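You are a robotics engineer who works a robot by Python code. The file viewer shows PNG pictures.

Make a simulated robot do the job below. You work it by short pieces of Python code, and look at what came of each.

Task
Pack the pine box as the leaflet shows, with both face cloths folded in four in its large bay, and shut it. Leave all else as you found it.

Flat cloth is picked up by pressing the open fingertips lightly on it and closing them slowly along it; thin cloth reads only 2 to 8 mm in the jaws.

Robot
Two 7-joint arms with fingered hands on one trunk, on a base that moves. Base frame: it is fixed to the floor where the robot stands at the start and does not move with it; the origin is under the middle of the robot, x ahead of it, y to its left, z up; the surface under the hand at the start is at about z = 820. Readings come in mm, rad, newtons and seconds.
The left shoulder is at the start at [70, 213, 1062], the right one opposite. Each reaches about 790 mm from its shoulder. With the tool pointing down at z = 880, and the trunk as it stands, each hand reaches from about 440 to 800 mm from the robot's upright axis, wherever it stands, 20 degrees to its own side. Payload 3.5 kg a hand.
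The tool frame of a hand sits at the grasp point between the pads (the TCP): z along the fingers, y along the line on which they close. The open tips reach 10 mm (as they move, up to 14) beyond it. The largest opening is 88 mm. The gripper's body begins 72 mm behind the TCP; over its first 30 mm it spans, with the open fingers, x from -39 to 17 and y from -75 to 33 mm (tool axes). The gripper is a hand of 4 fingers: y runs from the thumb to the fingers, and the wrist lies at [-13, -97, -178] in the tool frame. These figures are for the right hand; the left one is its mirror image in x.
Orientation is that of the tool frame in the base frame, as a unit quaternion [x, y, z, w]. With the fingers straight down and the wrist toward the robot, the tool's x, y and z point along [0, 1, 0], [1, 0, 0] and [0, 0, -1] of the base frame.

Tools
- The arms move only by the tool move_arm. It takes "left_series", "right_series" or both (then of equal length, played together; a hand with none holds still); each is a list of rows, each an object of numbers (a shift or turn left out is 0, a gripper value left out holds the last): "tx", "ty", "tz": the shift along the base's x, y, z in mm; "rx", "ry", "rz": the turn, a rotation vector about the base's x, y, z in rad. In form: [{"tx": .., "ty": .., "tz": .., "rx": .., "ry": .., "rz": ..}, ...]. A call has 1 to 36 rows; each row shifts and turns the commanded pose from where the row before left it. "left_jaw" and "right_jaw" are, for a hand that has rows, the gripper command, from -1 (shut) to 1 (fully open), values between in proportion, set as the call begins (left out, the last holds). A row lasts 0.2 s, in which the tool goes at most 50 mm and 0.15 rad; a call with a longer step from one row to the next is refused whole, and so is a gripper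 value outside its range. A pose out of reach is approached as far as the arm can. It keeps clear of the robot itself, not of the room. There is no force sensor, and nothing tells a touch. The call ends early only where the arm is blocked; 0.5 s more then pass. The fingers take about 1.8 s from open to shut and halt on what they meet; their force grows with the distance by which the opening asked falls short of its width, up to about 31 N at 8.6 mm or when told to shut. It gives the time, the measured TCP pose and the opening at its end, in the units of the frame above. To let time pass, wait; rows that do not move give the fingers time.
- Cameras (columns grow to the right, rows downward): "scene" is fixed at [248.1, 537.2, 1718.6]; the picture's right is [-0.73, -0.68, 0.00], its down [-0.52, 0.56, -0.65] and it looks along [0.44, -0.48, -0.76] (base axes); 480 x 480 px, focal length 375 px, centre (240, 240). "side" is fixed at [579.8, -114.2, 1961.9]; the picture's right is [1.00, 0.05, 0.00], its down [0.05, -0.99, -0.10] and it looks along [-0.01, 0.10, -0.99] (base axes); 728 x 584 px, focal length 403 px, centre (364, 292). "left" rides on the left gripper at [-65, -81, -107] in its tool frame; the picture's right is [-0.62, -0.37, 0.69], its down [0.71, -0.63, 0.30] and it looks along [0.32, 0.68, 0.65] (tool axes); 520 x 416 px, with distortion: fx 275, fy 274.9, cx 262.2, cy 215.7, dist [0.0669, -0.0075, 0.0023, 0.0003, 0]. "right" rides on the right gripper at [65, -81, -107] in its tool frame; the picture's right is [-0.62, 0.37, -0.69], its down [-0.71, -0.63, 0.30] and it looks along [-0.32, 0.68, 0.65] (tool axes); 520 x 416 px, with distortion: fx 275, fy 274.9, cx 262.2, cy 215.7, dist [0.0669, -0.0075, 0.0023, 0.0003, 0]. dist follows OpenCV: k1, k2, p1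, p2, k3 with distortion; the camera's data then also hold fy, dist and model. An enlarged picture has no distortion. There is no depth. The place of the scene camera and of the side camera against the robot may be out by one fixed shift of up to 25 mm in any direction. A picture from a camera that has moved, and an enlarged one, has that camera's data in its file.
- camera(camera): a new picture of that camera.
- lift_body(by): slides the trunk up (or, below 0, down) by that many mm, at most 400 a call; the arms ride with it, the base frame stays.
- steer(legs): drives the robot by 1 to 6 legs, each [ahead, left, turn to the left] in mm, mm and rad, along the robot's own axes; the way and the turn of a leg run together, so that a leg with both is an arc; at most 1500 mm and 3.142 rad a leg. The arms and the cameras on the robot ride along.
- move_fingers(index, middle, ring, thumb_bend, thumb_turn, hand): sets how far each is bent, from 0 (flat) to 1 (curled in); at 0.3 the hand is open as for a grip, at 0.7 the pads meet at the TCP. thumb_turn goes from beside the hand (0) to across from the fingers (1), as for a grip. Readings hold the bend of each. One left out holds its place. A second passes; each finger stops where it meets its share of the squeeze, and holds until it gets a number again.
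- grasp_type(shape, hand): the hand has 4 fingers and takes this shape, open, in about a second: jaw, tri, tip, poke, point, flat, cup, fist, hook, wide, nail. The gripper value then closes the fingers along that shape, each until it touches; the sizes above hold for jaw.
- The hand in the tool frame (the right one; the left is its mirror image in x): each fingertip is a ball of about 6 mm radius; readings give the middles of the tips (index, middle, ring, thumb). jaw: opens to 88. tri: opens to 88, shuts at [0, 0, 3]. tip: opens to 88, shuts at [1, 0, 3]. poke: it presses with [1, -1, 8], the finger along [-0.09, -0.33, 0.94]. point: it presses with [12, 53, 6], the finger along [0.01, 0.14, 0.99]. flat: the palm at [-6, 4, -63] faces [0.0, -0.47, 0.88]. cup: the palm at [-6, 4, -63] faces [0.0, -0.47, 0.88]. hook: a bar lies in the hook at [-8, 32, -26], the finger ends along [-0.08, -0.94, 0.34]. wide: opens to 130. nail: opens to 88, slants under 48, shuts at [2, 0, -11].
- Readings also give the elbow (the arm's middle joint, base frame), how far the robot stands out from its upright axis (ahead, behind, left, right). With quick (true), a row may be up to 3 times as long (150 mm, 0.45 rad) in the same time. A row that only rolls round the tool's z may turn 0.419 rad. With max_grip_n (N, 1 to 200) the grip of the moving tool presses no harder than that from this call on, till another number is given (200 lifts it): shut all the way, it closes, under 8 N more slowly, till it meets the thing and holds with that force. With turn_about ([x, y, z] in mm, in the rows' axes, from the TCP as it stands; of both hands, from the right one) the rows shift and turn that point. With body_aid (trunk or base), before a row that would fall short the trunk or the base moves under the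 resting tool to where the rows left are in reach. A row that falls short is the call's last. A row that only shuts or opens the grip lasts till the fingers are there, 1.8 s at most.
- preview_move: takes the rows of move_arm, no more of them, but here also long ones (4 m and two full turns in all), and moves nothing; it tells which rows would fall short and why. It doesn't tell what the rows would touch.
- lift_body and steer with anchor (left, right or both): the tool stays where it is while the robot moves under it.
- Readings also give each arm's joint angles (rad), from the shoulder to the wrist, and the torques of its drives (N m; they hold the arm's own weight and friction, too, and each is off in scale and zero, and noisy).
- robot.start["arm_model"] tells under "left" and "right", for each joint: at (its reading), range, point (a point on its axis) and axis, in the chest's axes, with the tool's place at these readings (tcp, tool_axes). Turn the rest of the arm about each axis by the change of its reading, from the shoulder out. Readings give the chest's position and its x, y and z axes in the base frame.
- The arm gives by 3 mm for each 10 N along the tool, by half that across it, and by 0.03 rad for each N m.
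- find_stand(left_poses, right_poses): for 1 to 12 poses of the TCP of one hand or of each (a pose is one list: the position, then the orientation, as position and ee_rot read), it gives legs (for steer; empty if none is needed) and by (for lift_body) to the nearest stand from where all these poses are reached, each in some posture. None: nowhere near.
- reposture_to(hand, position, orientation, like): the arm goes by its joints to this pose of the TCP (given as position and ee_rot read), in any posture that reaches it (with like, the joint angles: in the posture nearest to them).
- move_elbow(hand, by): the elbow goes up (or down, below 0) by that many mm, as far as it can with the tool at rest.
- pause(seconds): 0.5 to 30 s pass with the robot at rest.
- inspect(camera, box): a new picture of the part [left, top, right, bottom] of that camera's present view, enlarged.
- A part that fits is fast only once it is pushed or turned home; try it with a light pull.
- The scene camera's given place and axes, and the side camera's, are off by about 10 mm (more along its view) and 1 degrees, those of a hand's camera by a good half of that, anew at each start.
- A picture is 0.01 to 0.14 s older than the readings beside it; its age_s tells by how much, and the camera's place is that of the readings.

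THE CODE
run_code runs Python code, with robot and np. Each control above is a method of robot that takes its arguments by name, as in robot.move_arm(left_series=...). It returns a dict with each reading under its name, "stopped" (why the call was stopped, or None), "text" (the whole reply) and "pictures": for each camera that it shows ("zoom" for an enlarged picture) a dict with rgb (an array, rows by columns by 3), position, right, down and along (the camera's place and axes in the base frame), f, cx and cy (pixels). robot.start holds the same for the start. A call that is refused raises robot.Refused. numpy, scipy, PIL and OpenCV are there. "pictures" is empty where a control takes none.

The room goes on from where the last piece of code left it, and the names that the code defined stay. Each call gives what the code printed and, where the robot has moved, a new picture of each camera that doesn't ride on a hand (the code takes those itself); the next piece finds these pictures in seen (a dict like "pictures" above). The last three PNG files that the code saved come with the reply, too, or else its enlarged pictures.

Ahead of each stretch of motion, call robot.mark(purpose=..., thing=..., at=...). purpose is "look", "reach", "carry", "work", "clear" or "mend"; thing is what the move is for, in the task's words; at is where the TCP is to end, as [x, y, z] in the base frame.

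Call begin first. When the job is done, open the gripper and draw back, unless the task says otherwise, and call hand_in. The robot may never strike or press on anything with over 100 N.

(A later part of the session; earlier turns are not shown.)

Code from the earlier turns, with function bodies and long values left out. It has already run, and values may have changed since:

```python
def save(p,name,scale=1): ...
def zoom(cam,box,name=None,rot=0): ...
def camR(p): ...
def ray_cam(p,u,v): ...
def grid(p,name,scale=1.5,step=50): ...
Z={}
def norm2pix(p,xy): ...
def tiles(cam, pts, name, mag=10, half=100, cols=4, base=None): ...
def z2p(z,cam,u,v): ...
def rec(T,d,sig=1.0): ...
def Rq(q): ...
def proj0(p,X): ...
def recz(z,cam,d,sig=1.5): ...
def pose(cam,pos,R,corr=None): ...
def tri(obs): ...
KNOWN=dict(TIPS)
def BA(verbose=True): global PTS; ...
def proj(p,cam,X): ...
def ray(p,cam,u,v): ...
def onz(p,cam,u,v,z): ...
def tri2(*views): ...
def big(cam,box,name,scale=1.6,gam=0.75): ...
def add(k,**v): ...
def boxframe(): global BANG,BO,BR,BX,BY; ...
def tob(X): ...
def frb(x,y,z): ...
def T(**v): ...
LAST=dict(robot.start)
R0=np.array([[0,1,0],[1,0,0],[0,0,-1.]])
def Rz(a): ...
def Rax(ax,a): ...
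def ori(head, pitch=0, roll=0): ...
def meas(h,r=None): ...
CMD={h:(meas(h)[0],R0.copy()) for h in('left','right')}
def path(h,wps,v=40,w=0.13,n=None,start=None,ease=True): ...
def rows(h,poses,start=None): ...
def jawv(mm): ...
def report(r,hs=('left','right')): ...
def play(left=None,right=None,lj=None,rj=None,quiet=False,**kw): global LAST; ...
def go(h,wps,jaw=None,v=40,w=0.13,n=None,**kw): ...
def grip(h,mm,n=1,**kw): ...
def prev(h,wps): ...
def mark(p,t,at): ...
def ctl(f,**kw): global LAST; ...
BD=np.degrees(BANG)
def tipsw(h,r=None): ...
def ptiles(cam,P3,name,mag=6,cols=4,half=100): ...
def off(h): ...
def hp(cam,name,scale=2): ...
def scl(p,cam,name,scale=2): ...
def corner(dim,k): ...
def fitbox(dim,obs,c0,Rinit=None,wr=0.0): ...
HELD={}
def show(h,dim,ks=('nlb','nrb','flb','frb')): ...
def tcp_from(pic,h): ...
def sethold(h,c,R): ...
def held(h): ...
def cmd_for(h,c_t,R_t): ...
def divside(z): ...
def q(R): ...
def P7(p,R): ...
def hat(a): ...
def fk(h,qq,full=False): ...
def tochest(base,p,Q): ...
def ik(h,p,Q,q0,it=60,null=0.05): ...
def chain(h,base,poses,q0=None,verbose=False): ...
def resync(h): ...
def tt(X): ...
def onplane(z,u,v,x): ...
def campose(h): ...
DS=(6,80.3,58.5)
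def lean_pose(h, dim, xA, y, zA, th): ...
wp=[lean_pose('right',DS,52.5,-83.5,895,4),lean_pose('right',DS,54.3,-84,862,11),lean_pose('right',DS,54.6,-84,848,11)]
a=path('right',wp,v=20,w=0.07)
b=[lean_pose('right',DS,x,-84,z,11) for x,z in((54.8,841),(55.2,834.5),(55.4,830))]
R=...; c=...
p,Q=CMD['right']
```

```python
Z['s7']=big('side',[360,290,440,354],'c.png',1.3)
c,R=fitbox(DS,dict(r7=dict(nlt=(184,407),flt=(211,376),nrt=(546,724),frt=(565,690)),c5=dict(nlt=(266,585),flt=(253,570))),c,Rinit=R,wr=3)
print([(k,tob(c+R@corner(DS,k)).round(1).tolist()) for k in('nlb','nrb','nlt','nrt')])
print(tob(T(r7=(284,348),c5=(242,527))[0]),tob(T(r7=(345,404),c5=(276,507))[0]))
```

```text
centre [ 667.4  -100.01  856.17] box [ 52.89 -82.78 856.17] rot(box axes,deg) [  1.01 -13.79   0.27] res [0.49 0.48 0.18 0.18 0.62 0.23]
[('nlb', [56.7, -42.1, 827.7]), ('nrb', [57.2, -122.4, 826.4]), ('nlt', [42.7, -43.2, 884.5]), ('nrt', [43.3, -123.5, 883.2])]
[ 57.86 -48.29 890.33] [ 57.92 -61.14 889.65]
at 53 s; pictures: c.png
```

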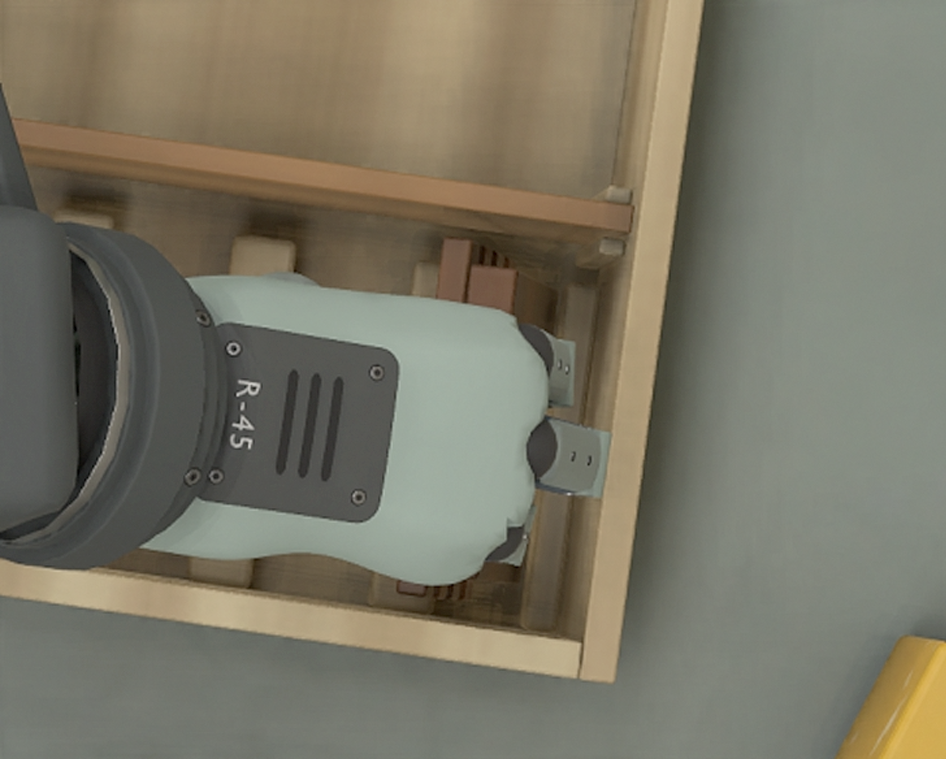

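```python
p,Q=CMD['right']
mark('mend','soap dish',frb(23.5,-75,875))
a=path('right',[(frb(12,-76,908),Q),(frb(10,-75,876),Q)],v=22)
b=[(frb(x,-75,z),Q) for x,z in((15,875),(19.5,875),(23.5,875),(23.5,875),(19,885),(18,908),(22,932))]
play(right=a+b)
Z['c5']=big('scene',[255,185,335,265],'b.png',1.8)
Z['s7']=big('side',[360,290,440,354],'c.png',1.3)
```

```text
right t 56.4 pos [638.5 -87.8 929.5] err [ 1.23  1.87 -2.5 ] roterr [-0.29 -0.09  0.2 ] open 13.8 stopped None
   tips [[6.4, 9.7, 3.3], [-8.6, 8.4, 2.9], [-21.2, -6.8, -46.5], [-3.1, -16.9, 1.8]] bend [0.67, 0.67, 0.95, 0.6, 1.0] q [2.707, 0.012, 0.59, 2.258, 0.593, 0.284, 0.374]
at 56 s; pictures: scene, side, b.png, c.png
```

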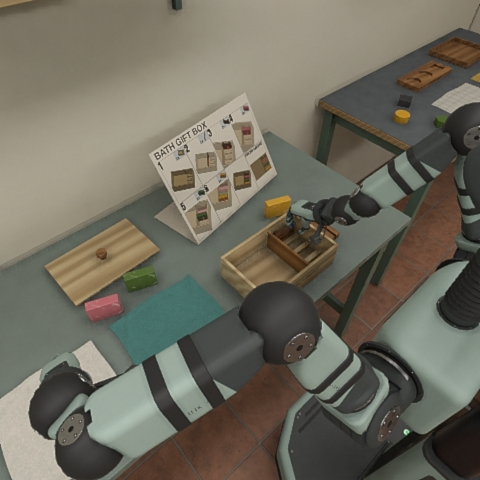

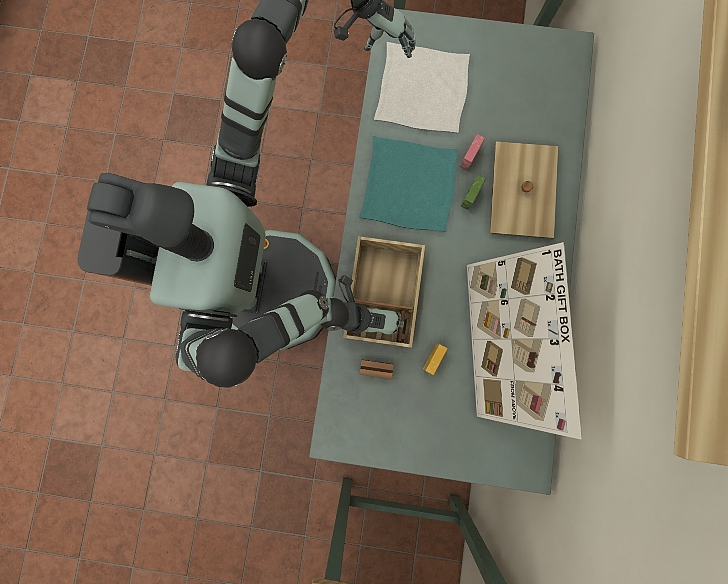

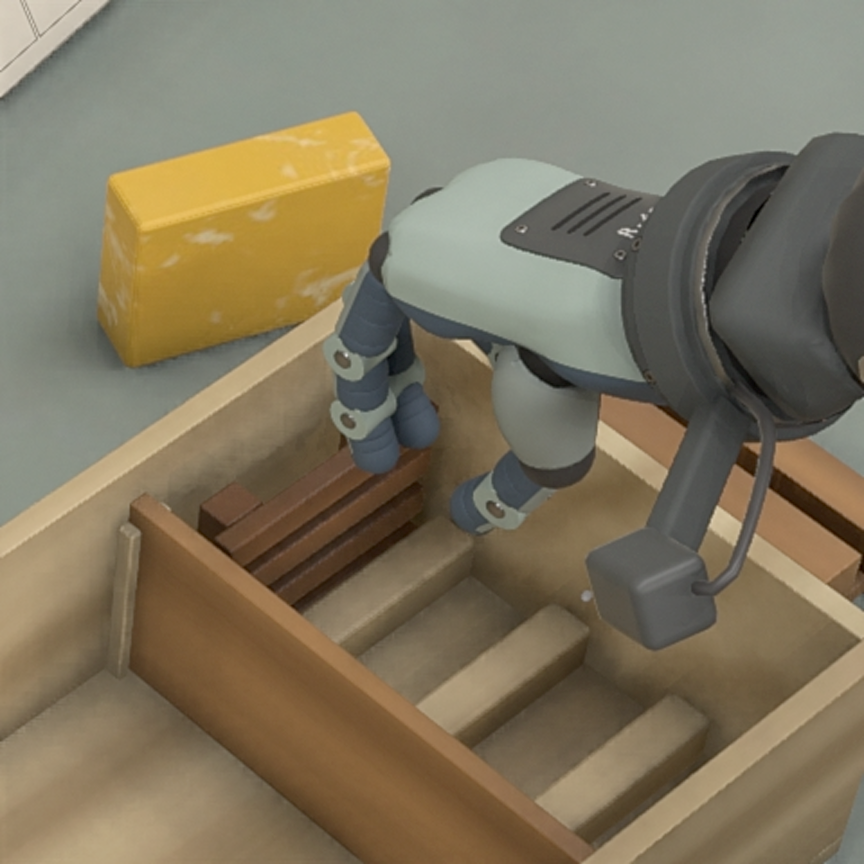

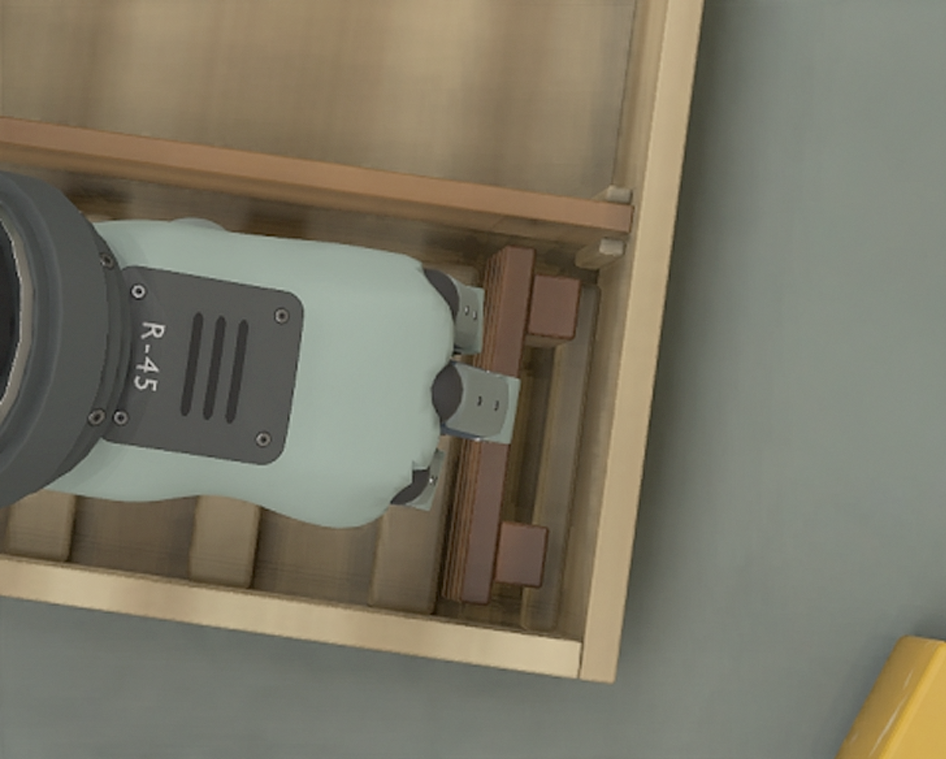

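```python
print('dish top',[tob(onz(Z['s7'],'side',*uv,887)).round(1).tolist() for uv in((504,248),(534,250),(461,601),(580,280))])
Z['s3']=big('side',[450,125,570,222],'a.png',1.6)
SOAP={}
def soap(s,zk,uvs,z=878.0):
    a,b,c_,d=[onz(Z[zk],'side',*uv,z) for uv in uvs]; L=(a-d+b-c_)/2; W=(b-a+c_-d)/2
    SOAP[s]=((a+b+c_+d)/4,np.degrees(np.arctan2(-L[0],L[1]))); print(s,SOAP[s],np.linalg.norm(L),np.linalg.norm(W))
soap('p','s3',[(268,87),(342,123),(216,356),(141,320)]); soap('g','s3',[(276,480),(351,515),(226,754),(151,718)]); soap('y','s1',[(936,72),(999,106),(887,321),(825,287)])
pc,pa=SOAP['p']; gc,ga=SOAP['g']
Ql=BR@Rax([0,1,0],-5)@R0
prev('left',[(pc+[0,0,30],ori(pa)),(pc+[0,0,-3],ori(pa)),(pc+[-30,-20,90],ori(pa)),(frb(22,-84,975),ori(BD)),(frb(18,-84,885),Ql),(frb(18,-84,950),Ql),(gc+[0,0,40],ori(ga)),(gc+[0,0,-3],ori(ga)),(frb(-20,-84,975),ori(BD)),(frb(-25,-84,885),Ql)])
chain('left',(162,38.5,-4.7,1061),[(pc+[0,0,-3],ori(pa)),(frb(22,-84,975),ori(BD)),(frb(18,-84,885),Ql),(frb(-20,-84,975),ori(BD)),(frb(-25,-84,885),Ql)],verbose=True);
```

```text
dish top [[55.5, -43.7, 887.0], [62.2, -43.2, 887.0], [56.5, -123.4, 887.0], [73.3, -48.5, 887.0]]
p (array([851.3 , 404.88, 878.  ]), np.float64(-25.304305511062992)) 79.75608026747221 23.871668317141033
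g (array([857.83, 287.16, 878.  ]), np.float64(-24.72099128127133)) 79.6187957355923 23.625745358338467
y (array([ 770.61, -184.45,  878.  ]), np.float64(-24.969080161012453)) 80.26662451252305 23.332446137927853
left hand would fall short: row 4, 5, 6, 7, 9, 10 (row 4: the arm would meet the robot's body; short by 84.0 mm and 0.052 rad; the last pose is in reach with the trunk moved by 200.0 mm; with body_aid the robot looks for a place from which the rows are in reach)
left fingertips at the last pose, as now bent (base frame): [[637.0, -104.0, 888.0], [639.0, -90.0, 887.0], [640.0, -76.0, 890.0], [539.0, -91.0, 880.0]]
[851. 405. 875.] err 0.0 [ 1.94  0.5  -0.28  0.68 -0.74 -0.61 -0.28] margin 0.23 j4 elbow [316. 360.  66.]
[637. -99. 975.] err 0.0 [ 2.42 -0.22  1.14  1.53  1.1  -0.22  0.19] margin 0.18 j2 elbow [262. 121. 205.]
[633. -98. 885.] err 0.0 [ 2.21 -0.27  1.12  1.65  1.15  0.12  0.35] margin 0.13 j2 elbow [297. 107. 157.]
[595. -95. 975.] err 0.0 [ 2.49 -0.21  1.21  1.69  1.13 -0.22  0.33] margin 0.19 j2 elbow [247. 125. 219.]
[590. -95. 885.] err 0.0 [ 2.29 -0.31  1.16  1.81  1.17  0.1   0.52] margin 0.09 j2 elbow [280.  98. 173.]
at 56 s; pictures: scene, side, a.png
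```

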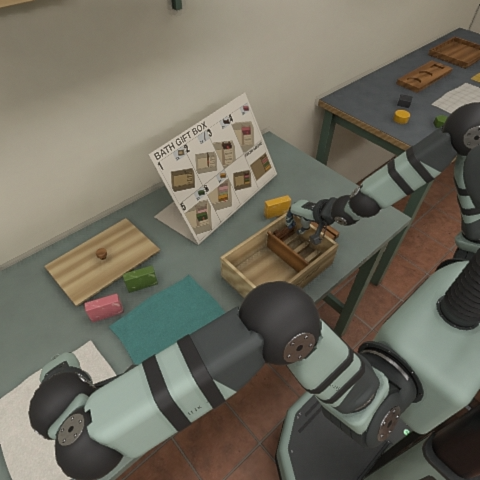

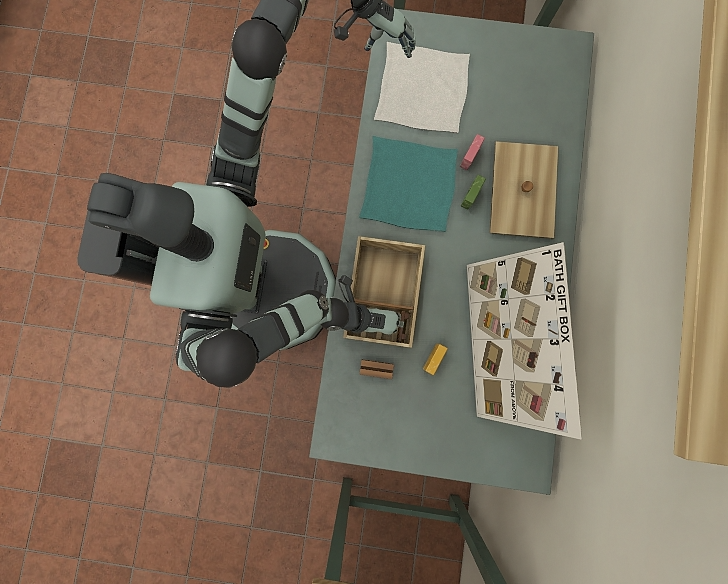

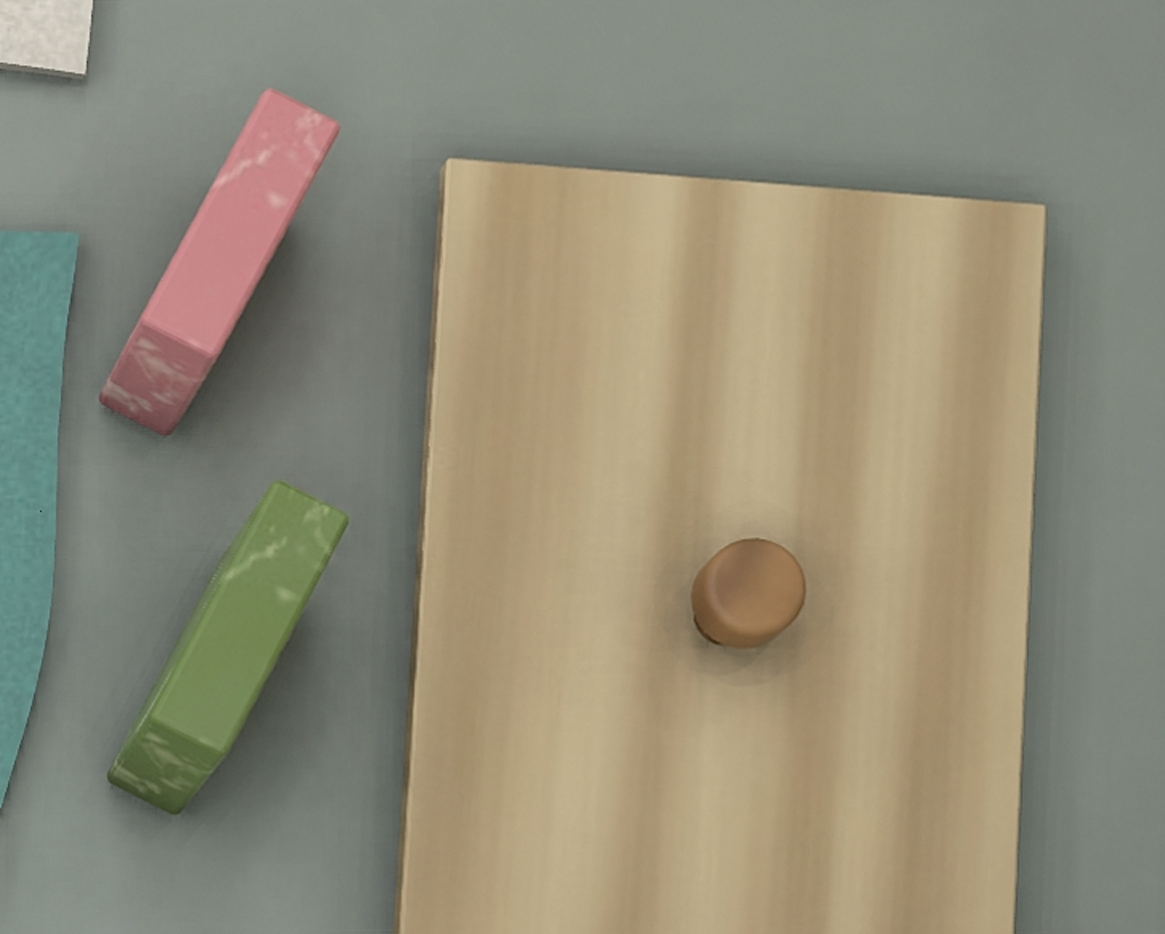

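```python
def prev2(L,R):
    n=max(len(L),len(R)); L=[(np.array(p,float),Q) for p,Q in L]; R=[(np.array(p,float),Q) for p,Q in R]; L+=[L[-1]]*(n-len(L)); R+=[R[-1]]*(n-len(R))
    r=robot.preview_move(left_series=rows('left',L),right_series=rows('right',R)); print('\n'.join(l for l in r['text'].split('\n') if 'fingertips' not in l))
Lw=[(pc+[0,0,30],ori(pa)),(pc+[0,0,-3],ori(pa)),(pc+[-30,-20,90],ori(pa)),(frb(22,-84,975),ori(BD)),(frb(18,-84,885),Ql),(frb(18,-84,950),Ql),(gc+[0,0,40],ori(ga)),(gc+[0,0,-3],ori(ga)),(frb(-20,-84,975),ori(BD)),(frb(-25,-84,885),Ql)]
prev2(Lw,[((740,-340,950),ori(-10))])
```

```text
left hand would fall short: row 4 (row 4: the arm would meet the robot's body; short by 58.0 mm and 0.035 rad; the last pose is in reach with the trunk moved by 200.0 mm; with body_aid the robot looks for a place from which the rows are in reach)
at 56 s; pictures: scene, side
```

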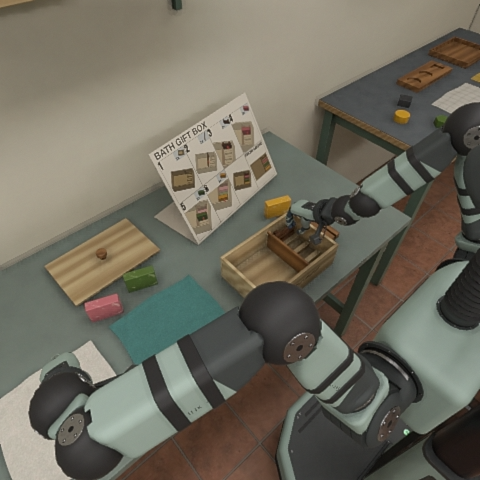

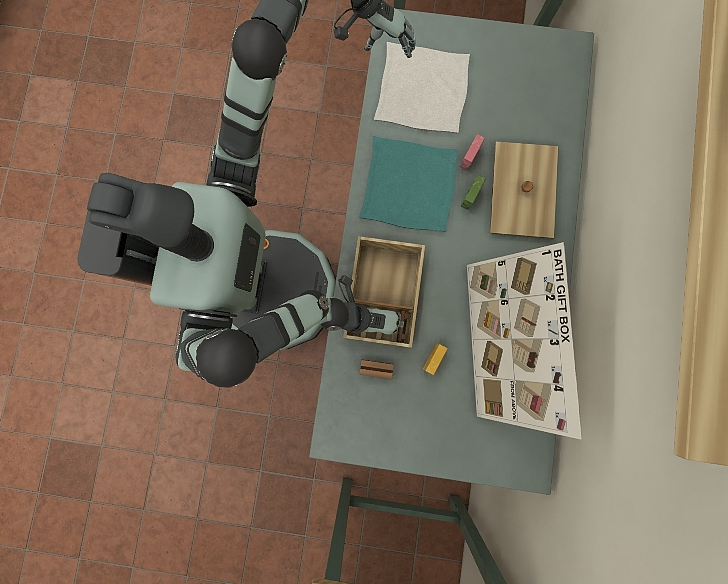

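```python
prev2(Lw,[((720,-400,940),ori(-10))])
Lw2=Lw[:3]+[(frb(120,150,975),ori(-15)),(frb(50,-20,975),ori(-8))]+Lw[3:]
prev2(Lw2,[((740,-340,950),ori(-10))])
```

```text
left hand would fall short: row 4 (row 4: the arm would meet the robot's body; short by 58.0 mm and 0.035 rad; the last pose is in reach with the trunk moved by 200.0 mm; with body_aid the robot looks for a place from which the rows are in reach)
left hand would fall short: row 6 (row 6: the arm would meet the robot's body; short by 44.0 mm and 0.035 rad; the last pose is in reach with the trunk moved by 200.0 mm; with body_aid the robot looks for a place from which the rows are in reach)
at 56 s; pictures: scene, side
```

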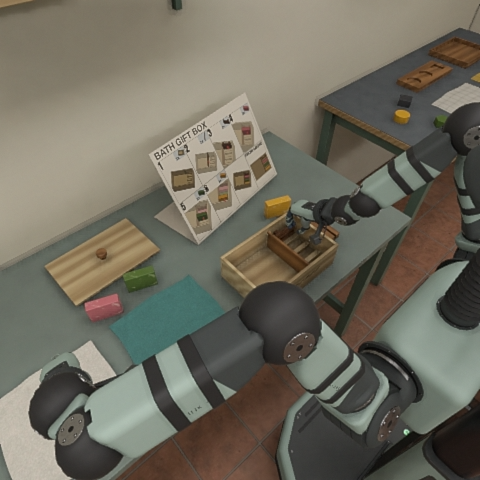

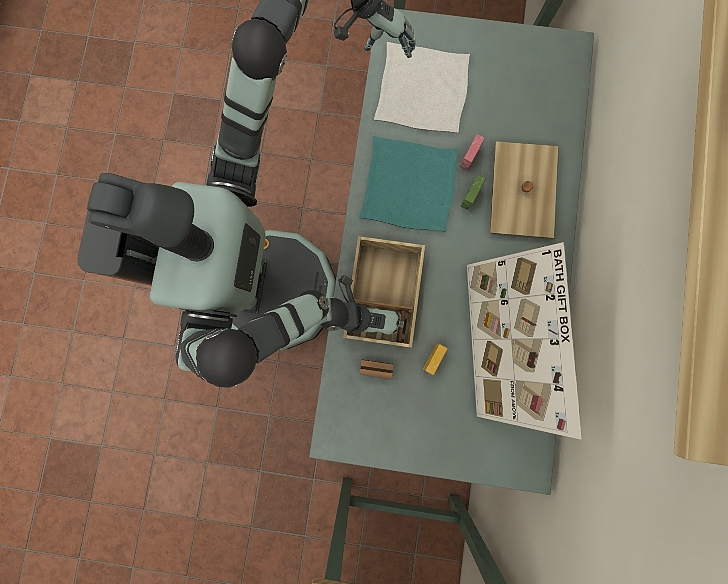

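```python
Qp=ori(pa); pp=pc.copy(); pp[2]=874.5
mark('reach','pink soap',pp)
Lp_=path('left',[(pp+[-25,12,70],Qp),(pp+[0,0,28],Qp)],v=38)
Rp_=path('right',[(CMD['right'][0]+[15,-40,18],CMD['right'][1]),(np.array([745,-335,950.]),ori(-15))],n=len(Lp_))
play(left=Lp_,right=Rp_,lj=48,rj=48)
Z['l7']=hp('left','a.png')
Lw=[(pc+[0,0,-3],ori(pa)),(pc+[-30,-20,90],ori(pa)),(frb(120,150,975),ori(-15)),(frb(22,-84,975),ori(BD)),(frb(18,-84,885),Ql),(frb(18,-84,950),Ql),(gc+[0,0,40],ori(ga)),(gc+[0,0,-3],ori(ga)),(frb(-20,-84,975),ori(BD)),(frb(-25,-84,885),Ql)]
prev('left',Lw)
```

```text
left t 59.6 pos [852.2 404.7 902.9] err [ 0.9  -0.18  0.4 ] roterr [ 0.16 -0.04 -0.11] open 47.5 stopped None
   tips [[-5.1, 29.6, 4.1], [8.6, 30.8, 2.6], [22.7, 30.5, -0.3], [-0.7, -29.6, 2.6]] bend [0.48, 0.48, 0.48, 0.48, 1.0] q [1.95, 0.475, -0.431, 0.59, -0.922, -0.588, -0.084]
right t 59.6 pos [ 746.1 -333.2  948.8] err [ 1.1  1.8 -1.2] roterr [-0.09 -0.07  0.05] open 46.7 stopped None
   tips [[6.4, 30.1, 3.2], [-7.3, 29.6, 2.8], [-21.2, -6.8, -46.5], [-1.0, -29.8, 1.4]] bend [0.48, 0.48, 0.95, 0.5, 1.0] q [2.52, 0.407, 0.173, 1.567, 0.4, -0.237, -0.311]
every row is in reach
left fingertips at the last pose, as now bent (base frame): [[618.0, -103.0, 885.0], [619.0, -89.0, 886.0], [621.0, -75.0, 889.0], [559.0, -93.0, 881.0]]
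at 60 s; pictures: scene, side, a.png
```

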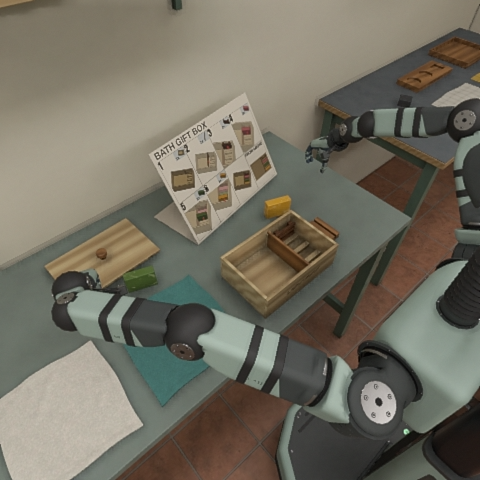

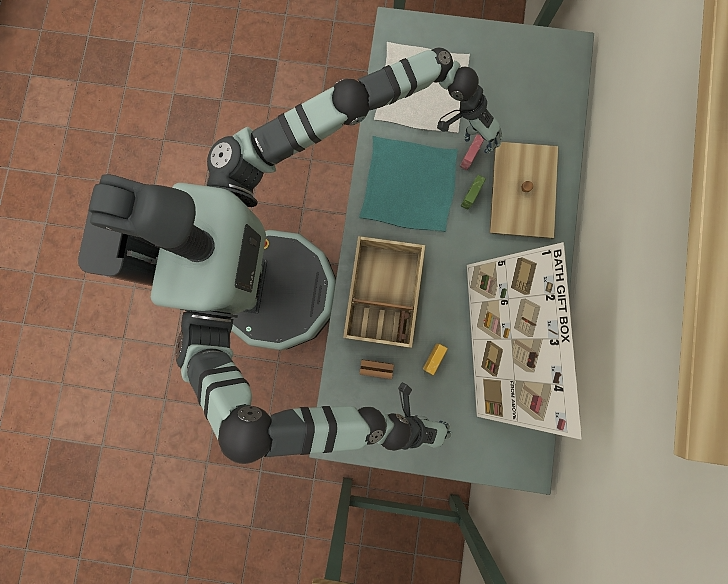

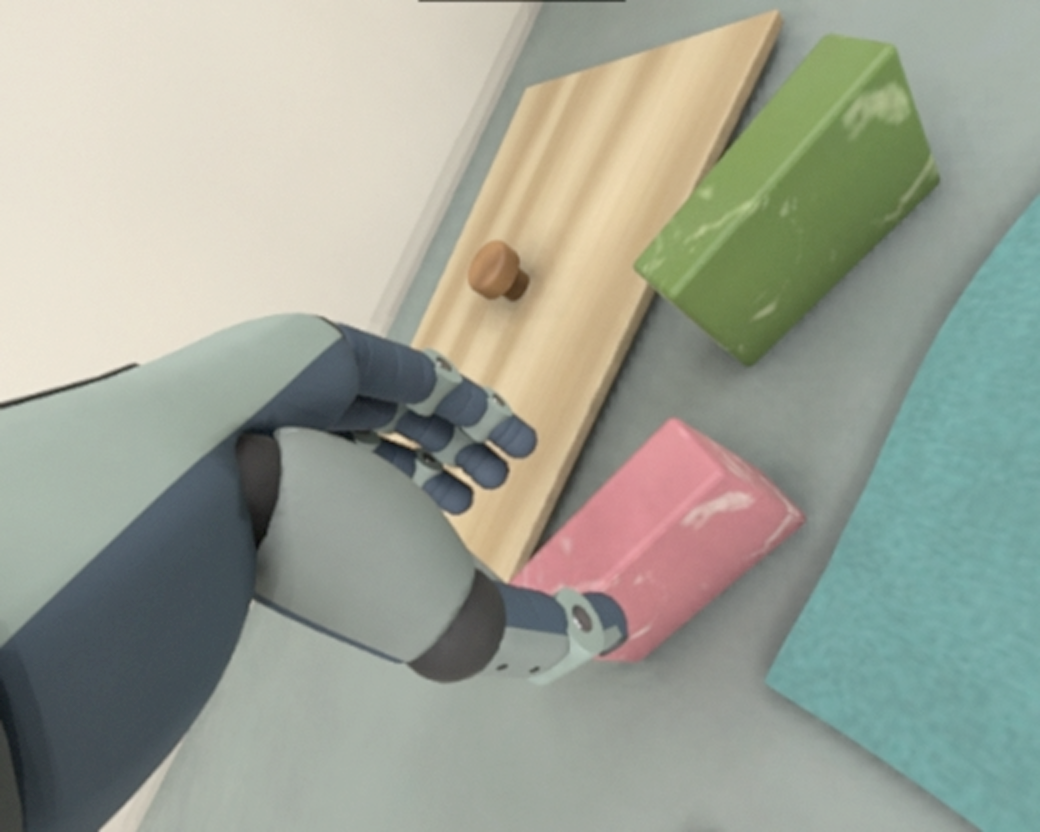

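```python
tw=tipsw('left'); KNOWN.update(L3_i=tw[0],L3_m=tw[1],L3_r=tw[2])
def scorner(s,k,z=878.0):
    c_,a=SOAP[s]; return np.r_[c_[:2],z-29]+Rz(a)@corner((23.8,79.8,58),k)
P3={k:PTS[k] for k in['lid_nr','lid_fr','lid_nl','te_fl']}; P3.update({k:KNOWN[k] for k in['L3_i','L3_m','L3_r']})
P3.update(p_frt=scorner('p','frt'),p_nrt=scorner('p','nrt'),p_nrb=scorner('p','nrb'),g_flt=scorner('g','flt'),g_nrb=scorner('g','nrb'))
T10=ptiles('left',P3,'a.png')
```

```text
at 60 s; pictures: a.png
```

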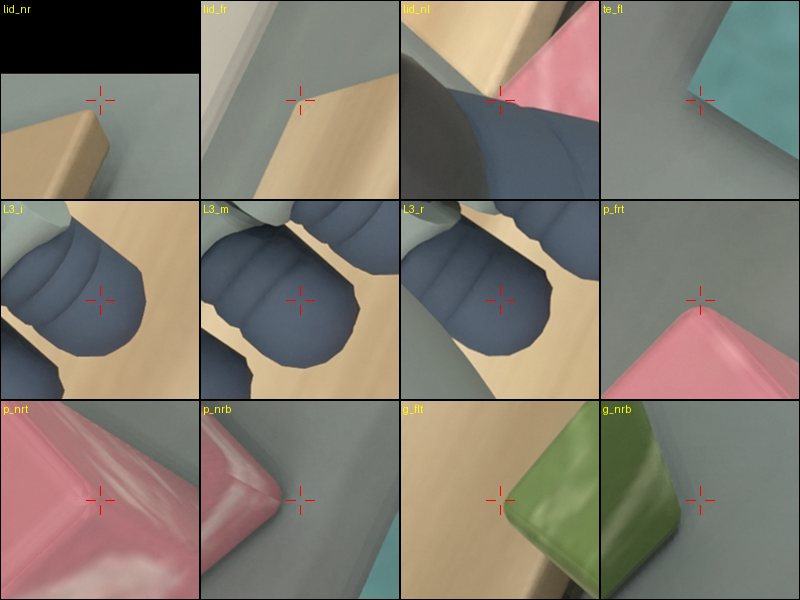

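```python
go('left',[(pp-[0.5,0,0.3],Qp)],v=14,jaw=34)
r=ctl('move_fingers',hand='left',index=0.615,middle=0.607,ring=0.61,thumb_bend=0.612); report(r,['left'])
Z['l7']=hp('left','a.png')
```

```text
left t 60.8 pos [848.9 403.7 876.9] err [-1.9  -1.18  2.7 ] roterr [ 0.06 -0.1  -0.17] open 32.2 stopped None
   tips [[-5.7, 21.3, 3.6], [8.8, 22.8, 3.2], [22.8, 23.4, -0.7], [0.7, -22.3, 2.7]] bend [0.56, 0.54, 0.55, 0.56, 1.0] q [1.922, 0.456, -0.468, 0.649, -0.913, -0.499, -0.112]
left t 62.0 pos [849.  403.8 877.4] err [-1.8  -1.08  3.2 ] roterr [ 0.06 -0.1  -0.17] open 18.8 stopped None
   tips [[-5.0, 16.1, 4.2], [9.2, 16.7, 3.1], [22.8, 17.0, 0.8], [-0.7, -17.1, 2.1]] bend [0.6, 0.6, 0.61, 0.62, 1.0] q [1.922, 0.457, -0.466, 0.648, -0.915, -0.501, -0.112]
at 62 s; pictures: scene, side, a.png
```

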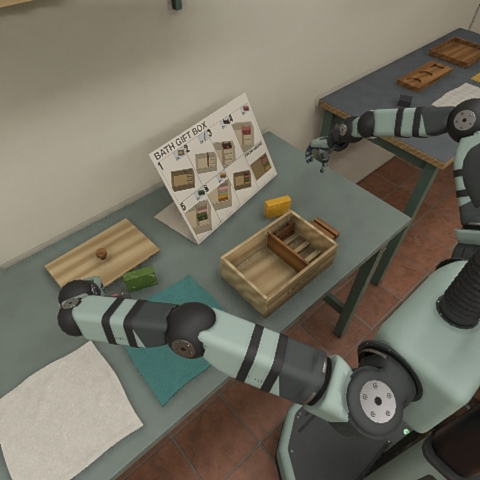

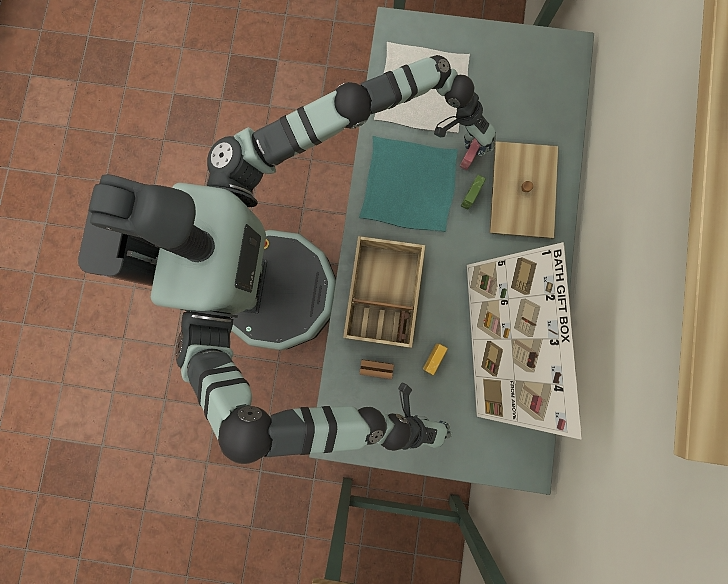

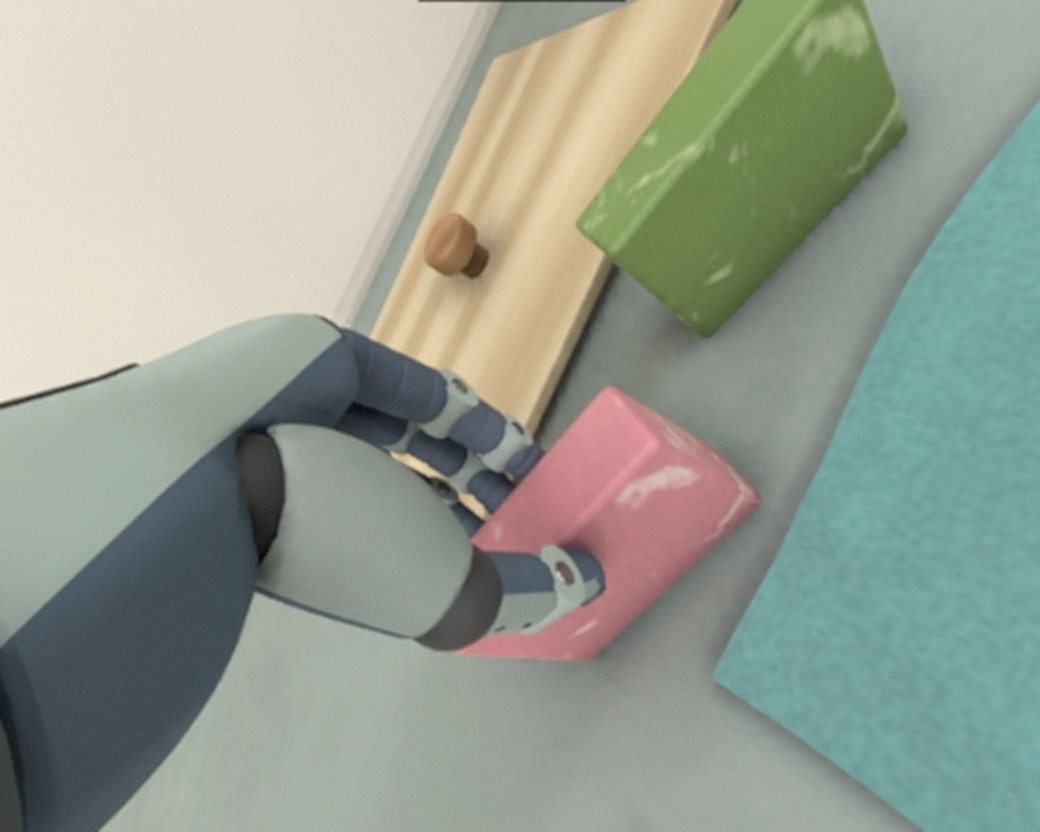

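```python
DP_=(23.8,79.8,58)
Z['l8']=big('left',[215,175,395,340],'a.png',2)
c,R=fitbox(DP_,dict(l7=dict(frt=(609,384),nrt=(660,444),nrb=(764,498),nlb=(591,662))),np.r_[pc[:2],849],Rinit=Rz(pa),wr=10)
p_,Q_=tcp_from(Z['l7'],'left'); print('tcp by camera',p_,'top in tool frame',Q_.T@(c+R@[0,0,29]-p_))
```

```text
centre [852.3  404.65 845.29] box [195.04 435.54 845.29] rot(box axes,deg) [ -0.13  -0.7  -18.9 ] res [0.19 0.15 0.17 0.11]
tcp by camera [850.45 403.65 873.49] top in tool frame [ 1.69  0.88 -0.79]
at 62 s; pictures: a.png
```

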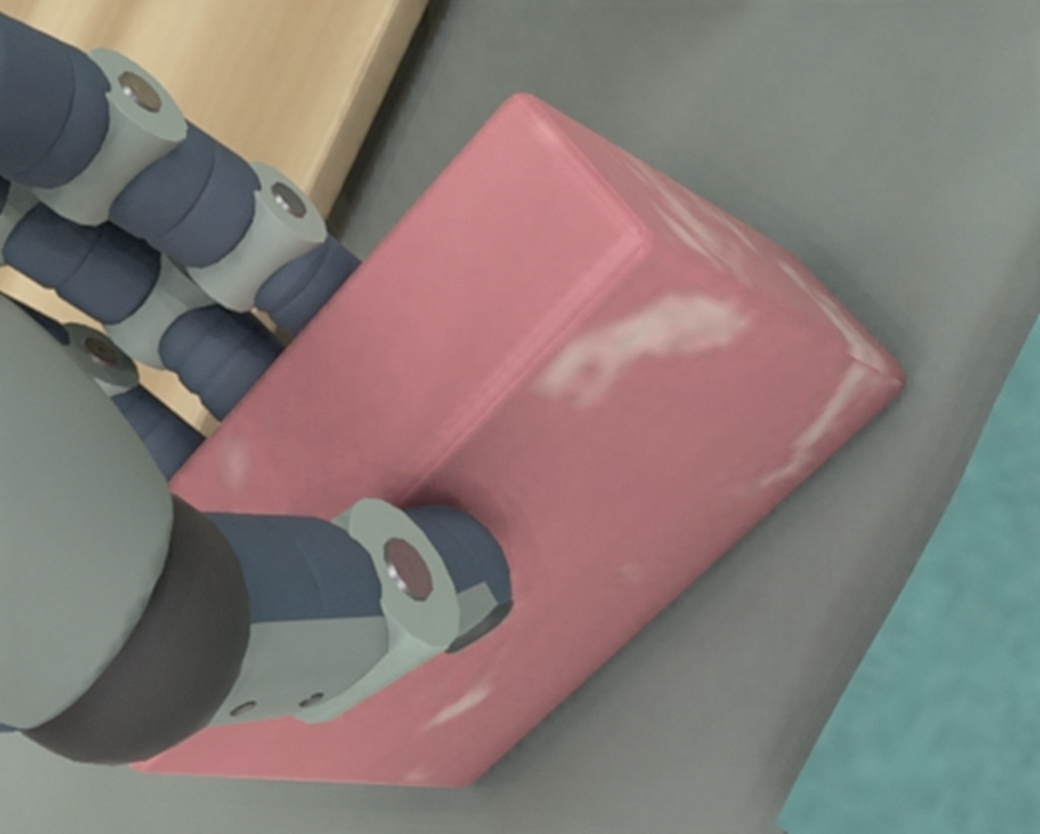

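```python
mark('carry','pink soap',frb(19,-84,885))
p,Q=CMD['left']
go('left',[(p+[-3,0,22],Q)],v=12)
Z['l8']=big('left',[215,175,395,340],'a.png',2)
```

```text
left t 63.0 pos [845.2 403.3 895.7] err [-2.6  -1.58 -0.5 ] roterr [ 0.06 -0.1  -0.17] open 18.9 stopped None
   tips [[-5.0, 16.1, 4.2], [9.2, 16.7, 3.1], [22.8, 17.0, 0.8], [-0.7, -17.1, 2.1]] bend [0.6, 0.6, 0.61, 0.62, 1.0] q [1.983, 0.447, -0.497, 0.688, -0.934, -0.515, -0.103]
at 63 s; pictures: scene, side, a.png
```

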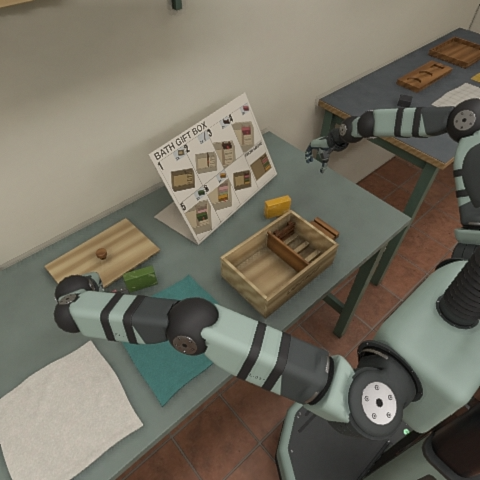

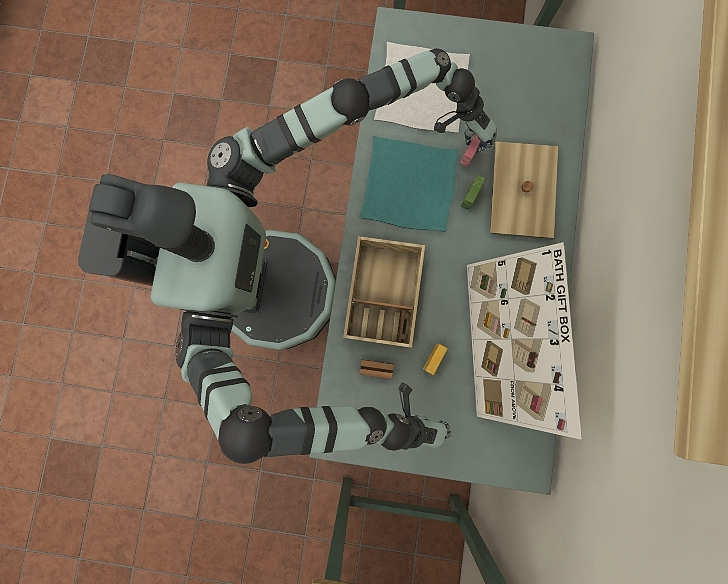

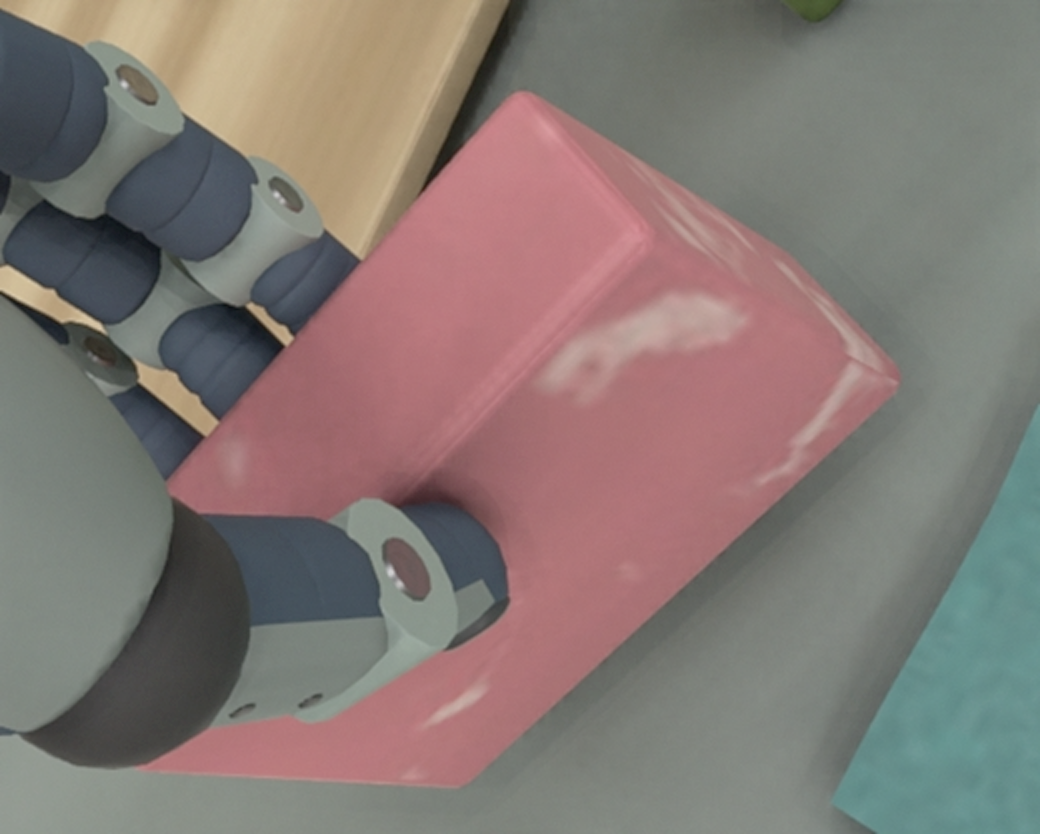

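```python
p,Q=CMD['left']
go('left',[(p+[-45,-35,60],ori(pa+3)),(frb(110,200,976),ori(-15)),(frb(35,-40,976),ori(BD-2)),(frb(22,-84,971),ori(BD))],v=40)
Z['l8']=big('left',[215,175,415,345],'a.png',1.8)
Z['c5']=big('scene',[255,175,335,255],'b.png',1.8)
Z['s7']=big('side',[350,290,430,354],'c.png',1.3)
```

```text
left t 68.8 pos [637.  -99.3 972.3] err [ 0.48 -0.66  1.3 ] roterr [ 0.15 -0.33 -0.47] open 18.7 stopped None
   tips [[-5.0, 16.1, 4.2], [9.2, 16.7, 3.1], [22.8, 17.0, 0.8], [-0.7, -17.1, 2.1]] bend [0.6, 0.6, 0.61, 0.62, 1.0] q [2.487, -0.243, 1.072, 1.573, 1.004, -0.255, 0.248]
at 69 s; pictures: scene, side, a.png, b.png, c.png
```

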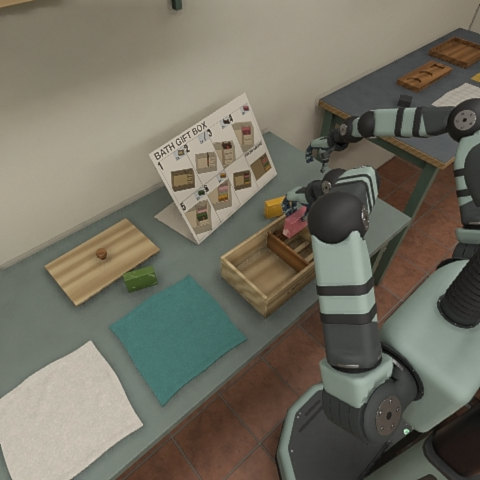

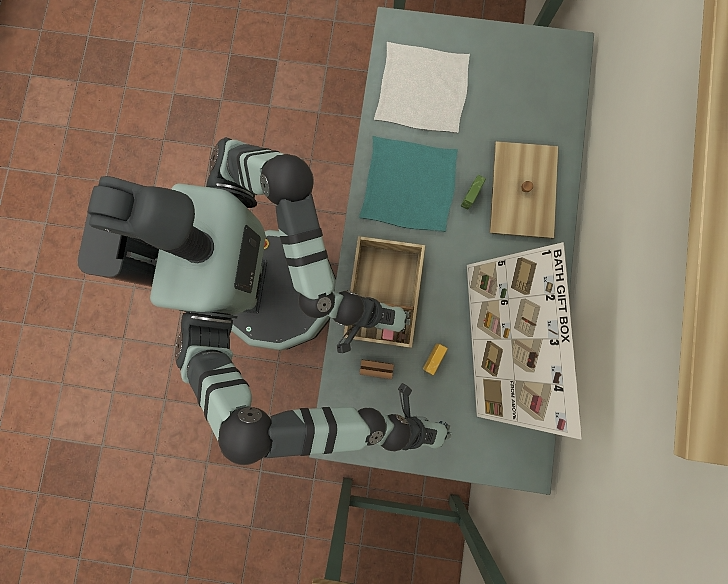

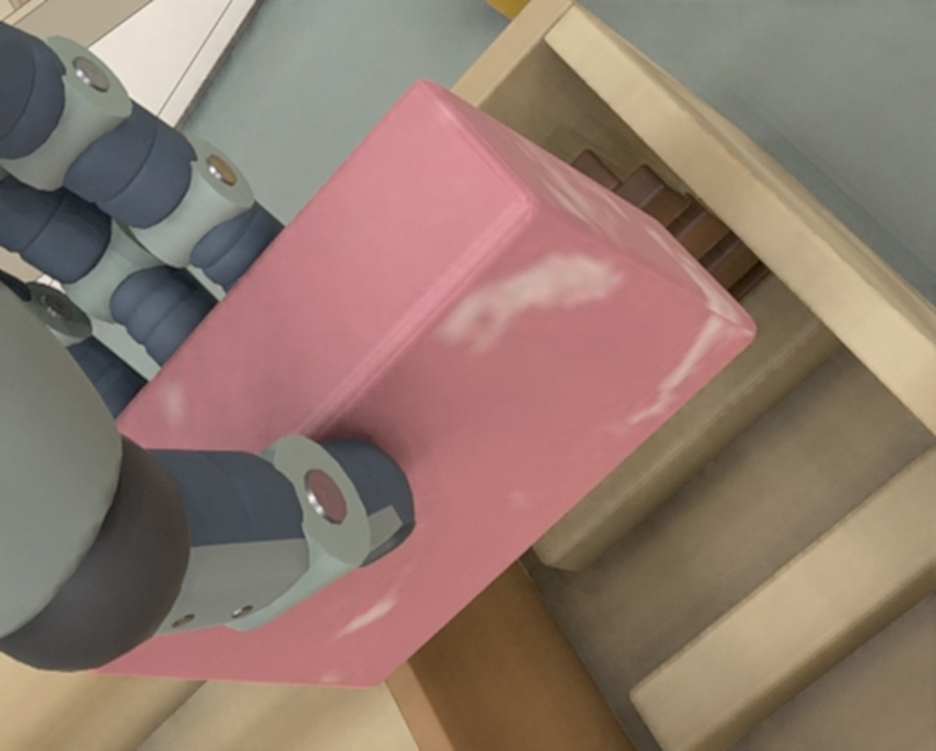

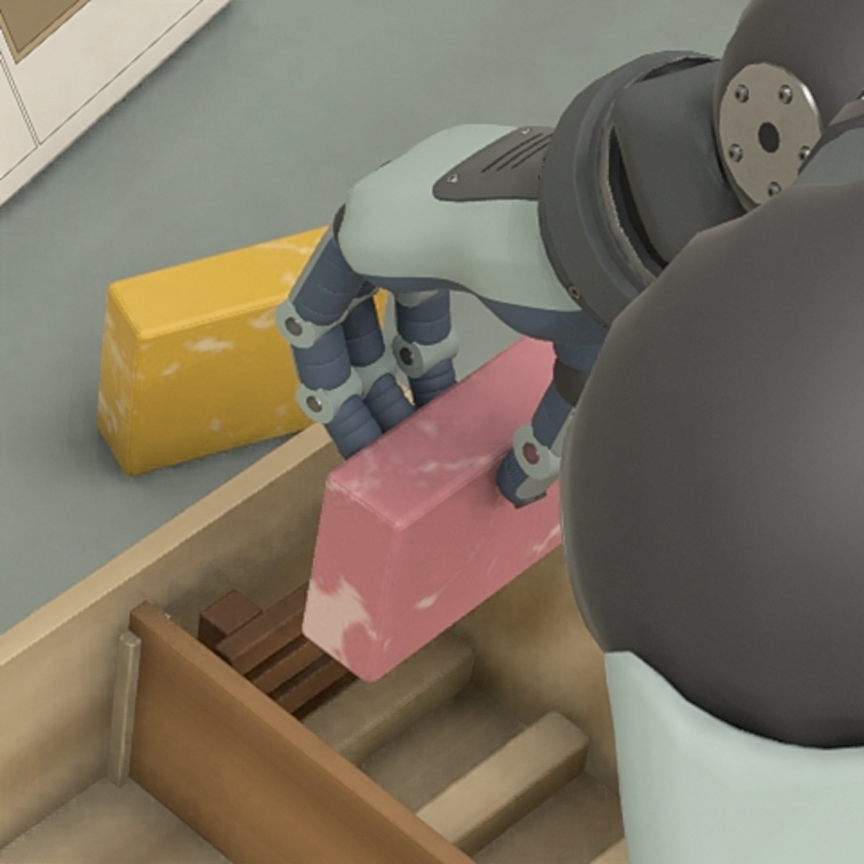

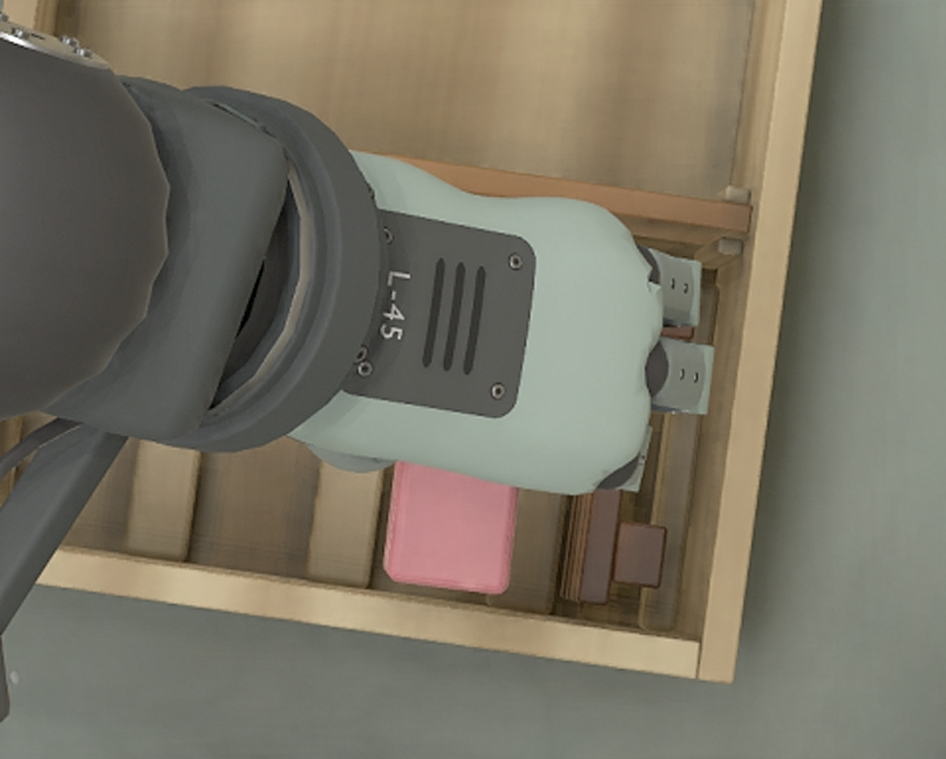

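```python
DP_=(24,80,58)
c,R=fitbox(DP_,dict(l8=dict(frt=(425,76),nrt=(532,203),nrb=(760,329),nlb=(383,688)),c5=dict(flt=(328,477),nlt=(401,528),nlb=(371,685),flb=(301,634)),s7=dict(nrt=(389,584),frt=(508,596))),frb(22,-84,945))
sethold('left',c,R); show('left',DP_); print(HELD['left'][0])
p,Q=CMD['left']
def sp(X): return (R.T@(X-c)-[0,0,29])
for n,v in dict(iPIP=dict(l8=(90,72),c5=(402,352)),iDIP=dict(l8=(221,168)),tIP=dict(l8=(325,496),c5=(532,453))).items():
    if len(v)>1: X,e=T(**v); print(n,sp(X),e)
def onsp(z,u,v,y):
    P,d=ray(z,z['cam'],u,v); P=sp(P); d=R.T@d; return P+d*(y-P[1])/d[1]
print('ring',onsp(Z['c5'],293,326,29),onsp(Z['c5'],317,404,28),'idx',onsp(Z['l8'],90,72,-13.5),onsp(Z['l8'],221,168,-12),'thumb',onsp(Z['l8'],325,496,-9),onsp(Z['c5'],532,453,6))
for n,uv in dict(mPIP=(711,380),rPIP=(699,293),iPIP=(645,460)).items(): print(n,sp(onz(Z['s7'],'side',*uv,998)))
print([sp(p+Q@np.array(t)) for t in LAST['left_fingertips']])
```

```text
centre [637.64 -98.27 945.56] box [ 23.09 -83.54 945.56] rot(box axes,deg) [ 0.21 -1.18  1.78] res [0.08 0.89 1.12 1.21 0.16 0.5  0.27 0.8  0.91 0.28]
held centre [ 23.09 -83.54 945.56] rot [ 0.21 -1.18  1.78] [[10.4, -43.8, 916.5], [12.9, -123.8, 916.2], [34.4, -43.1, 916.9], [36.9, -123.0, 916.7]]
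[ 0.47  1.09 25.44]
iPIP [33.95 -8.05  9.61] 10.79943281698163
tIP [-17.29  -2.42   1.33] 0.02125057747648204
ring [37.6  29.   25.62] [27.42 28.    5.37] idx [ 37.2  -13.5   19.47] [ 29.56 -12.    -0.82] thumb [-24.69  -9.    12.97] [-22.42   6.    11.34]
mPIP [46.95  7.86 22.46]
rPIP [42.79 25.02 22.49]
iPIP [35.4  -9.59 22.75]
[array([15.27, -5.86, -8.05]), array([16.34,  8.31, -7.02]), array([17.11, 21.9 , -4.78]), array([-17.73,  -0.52,  -5.29])]
at 69 s; pictures: none, as the robot has not moved
```

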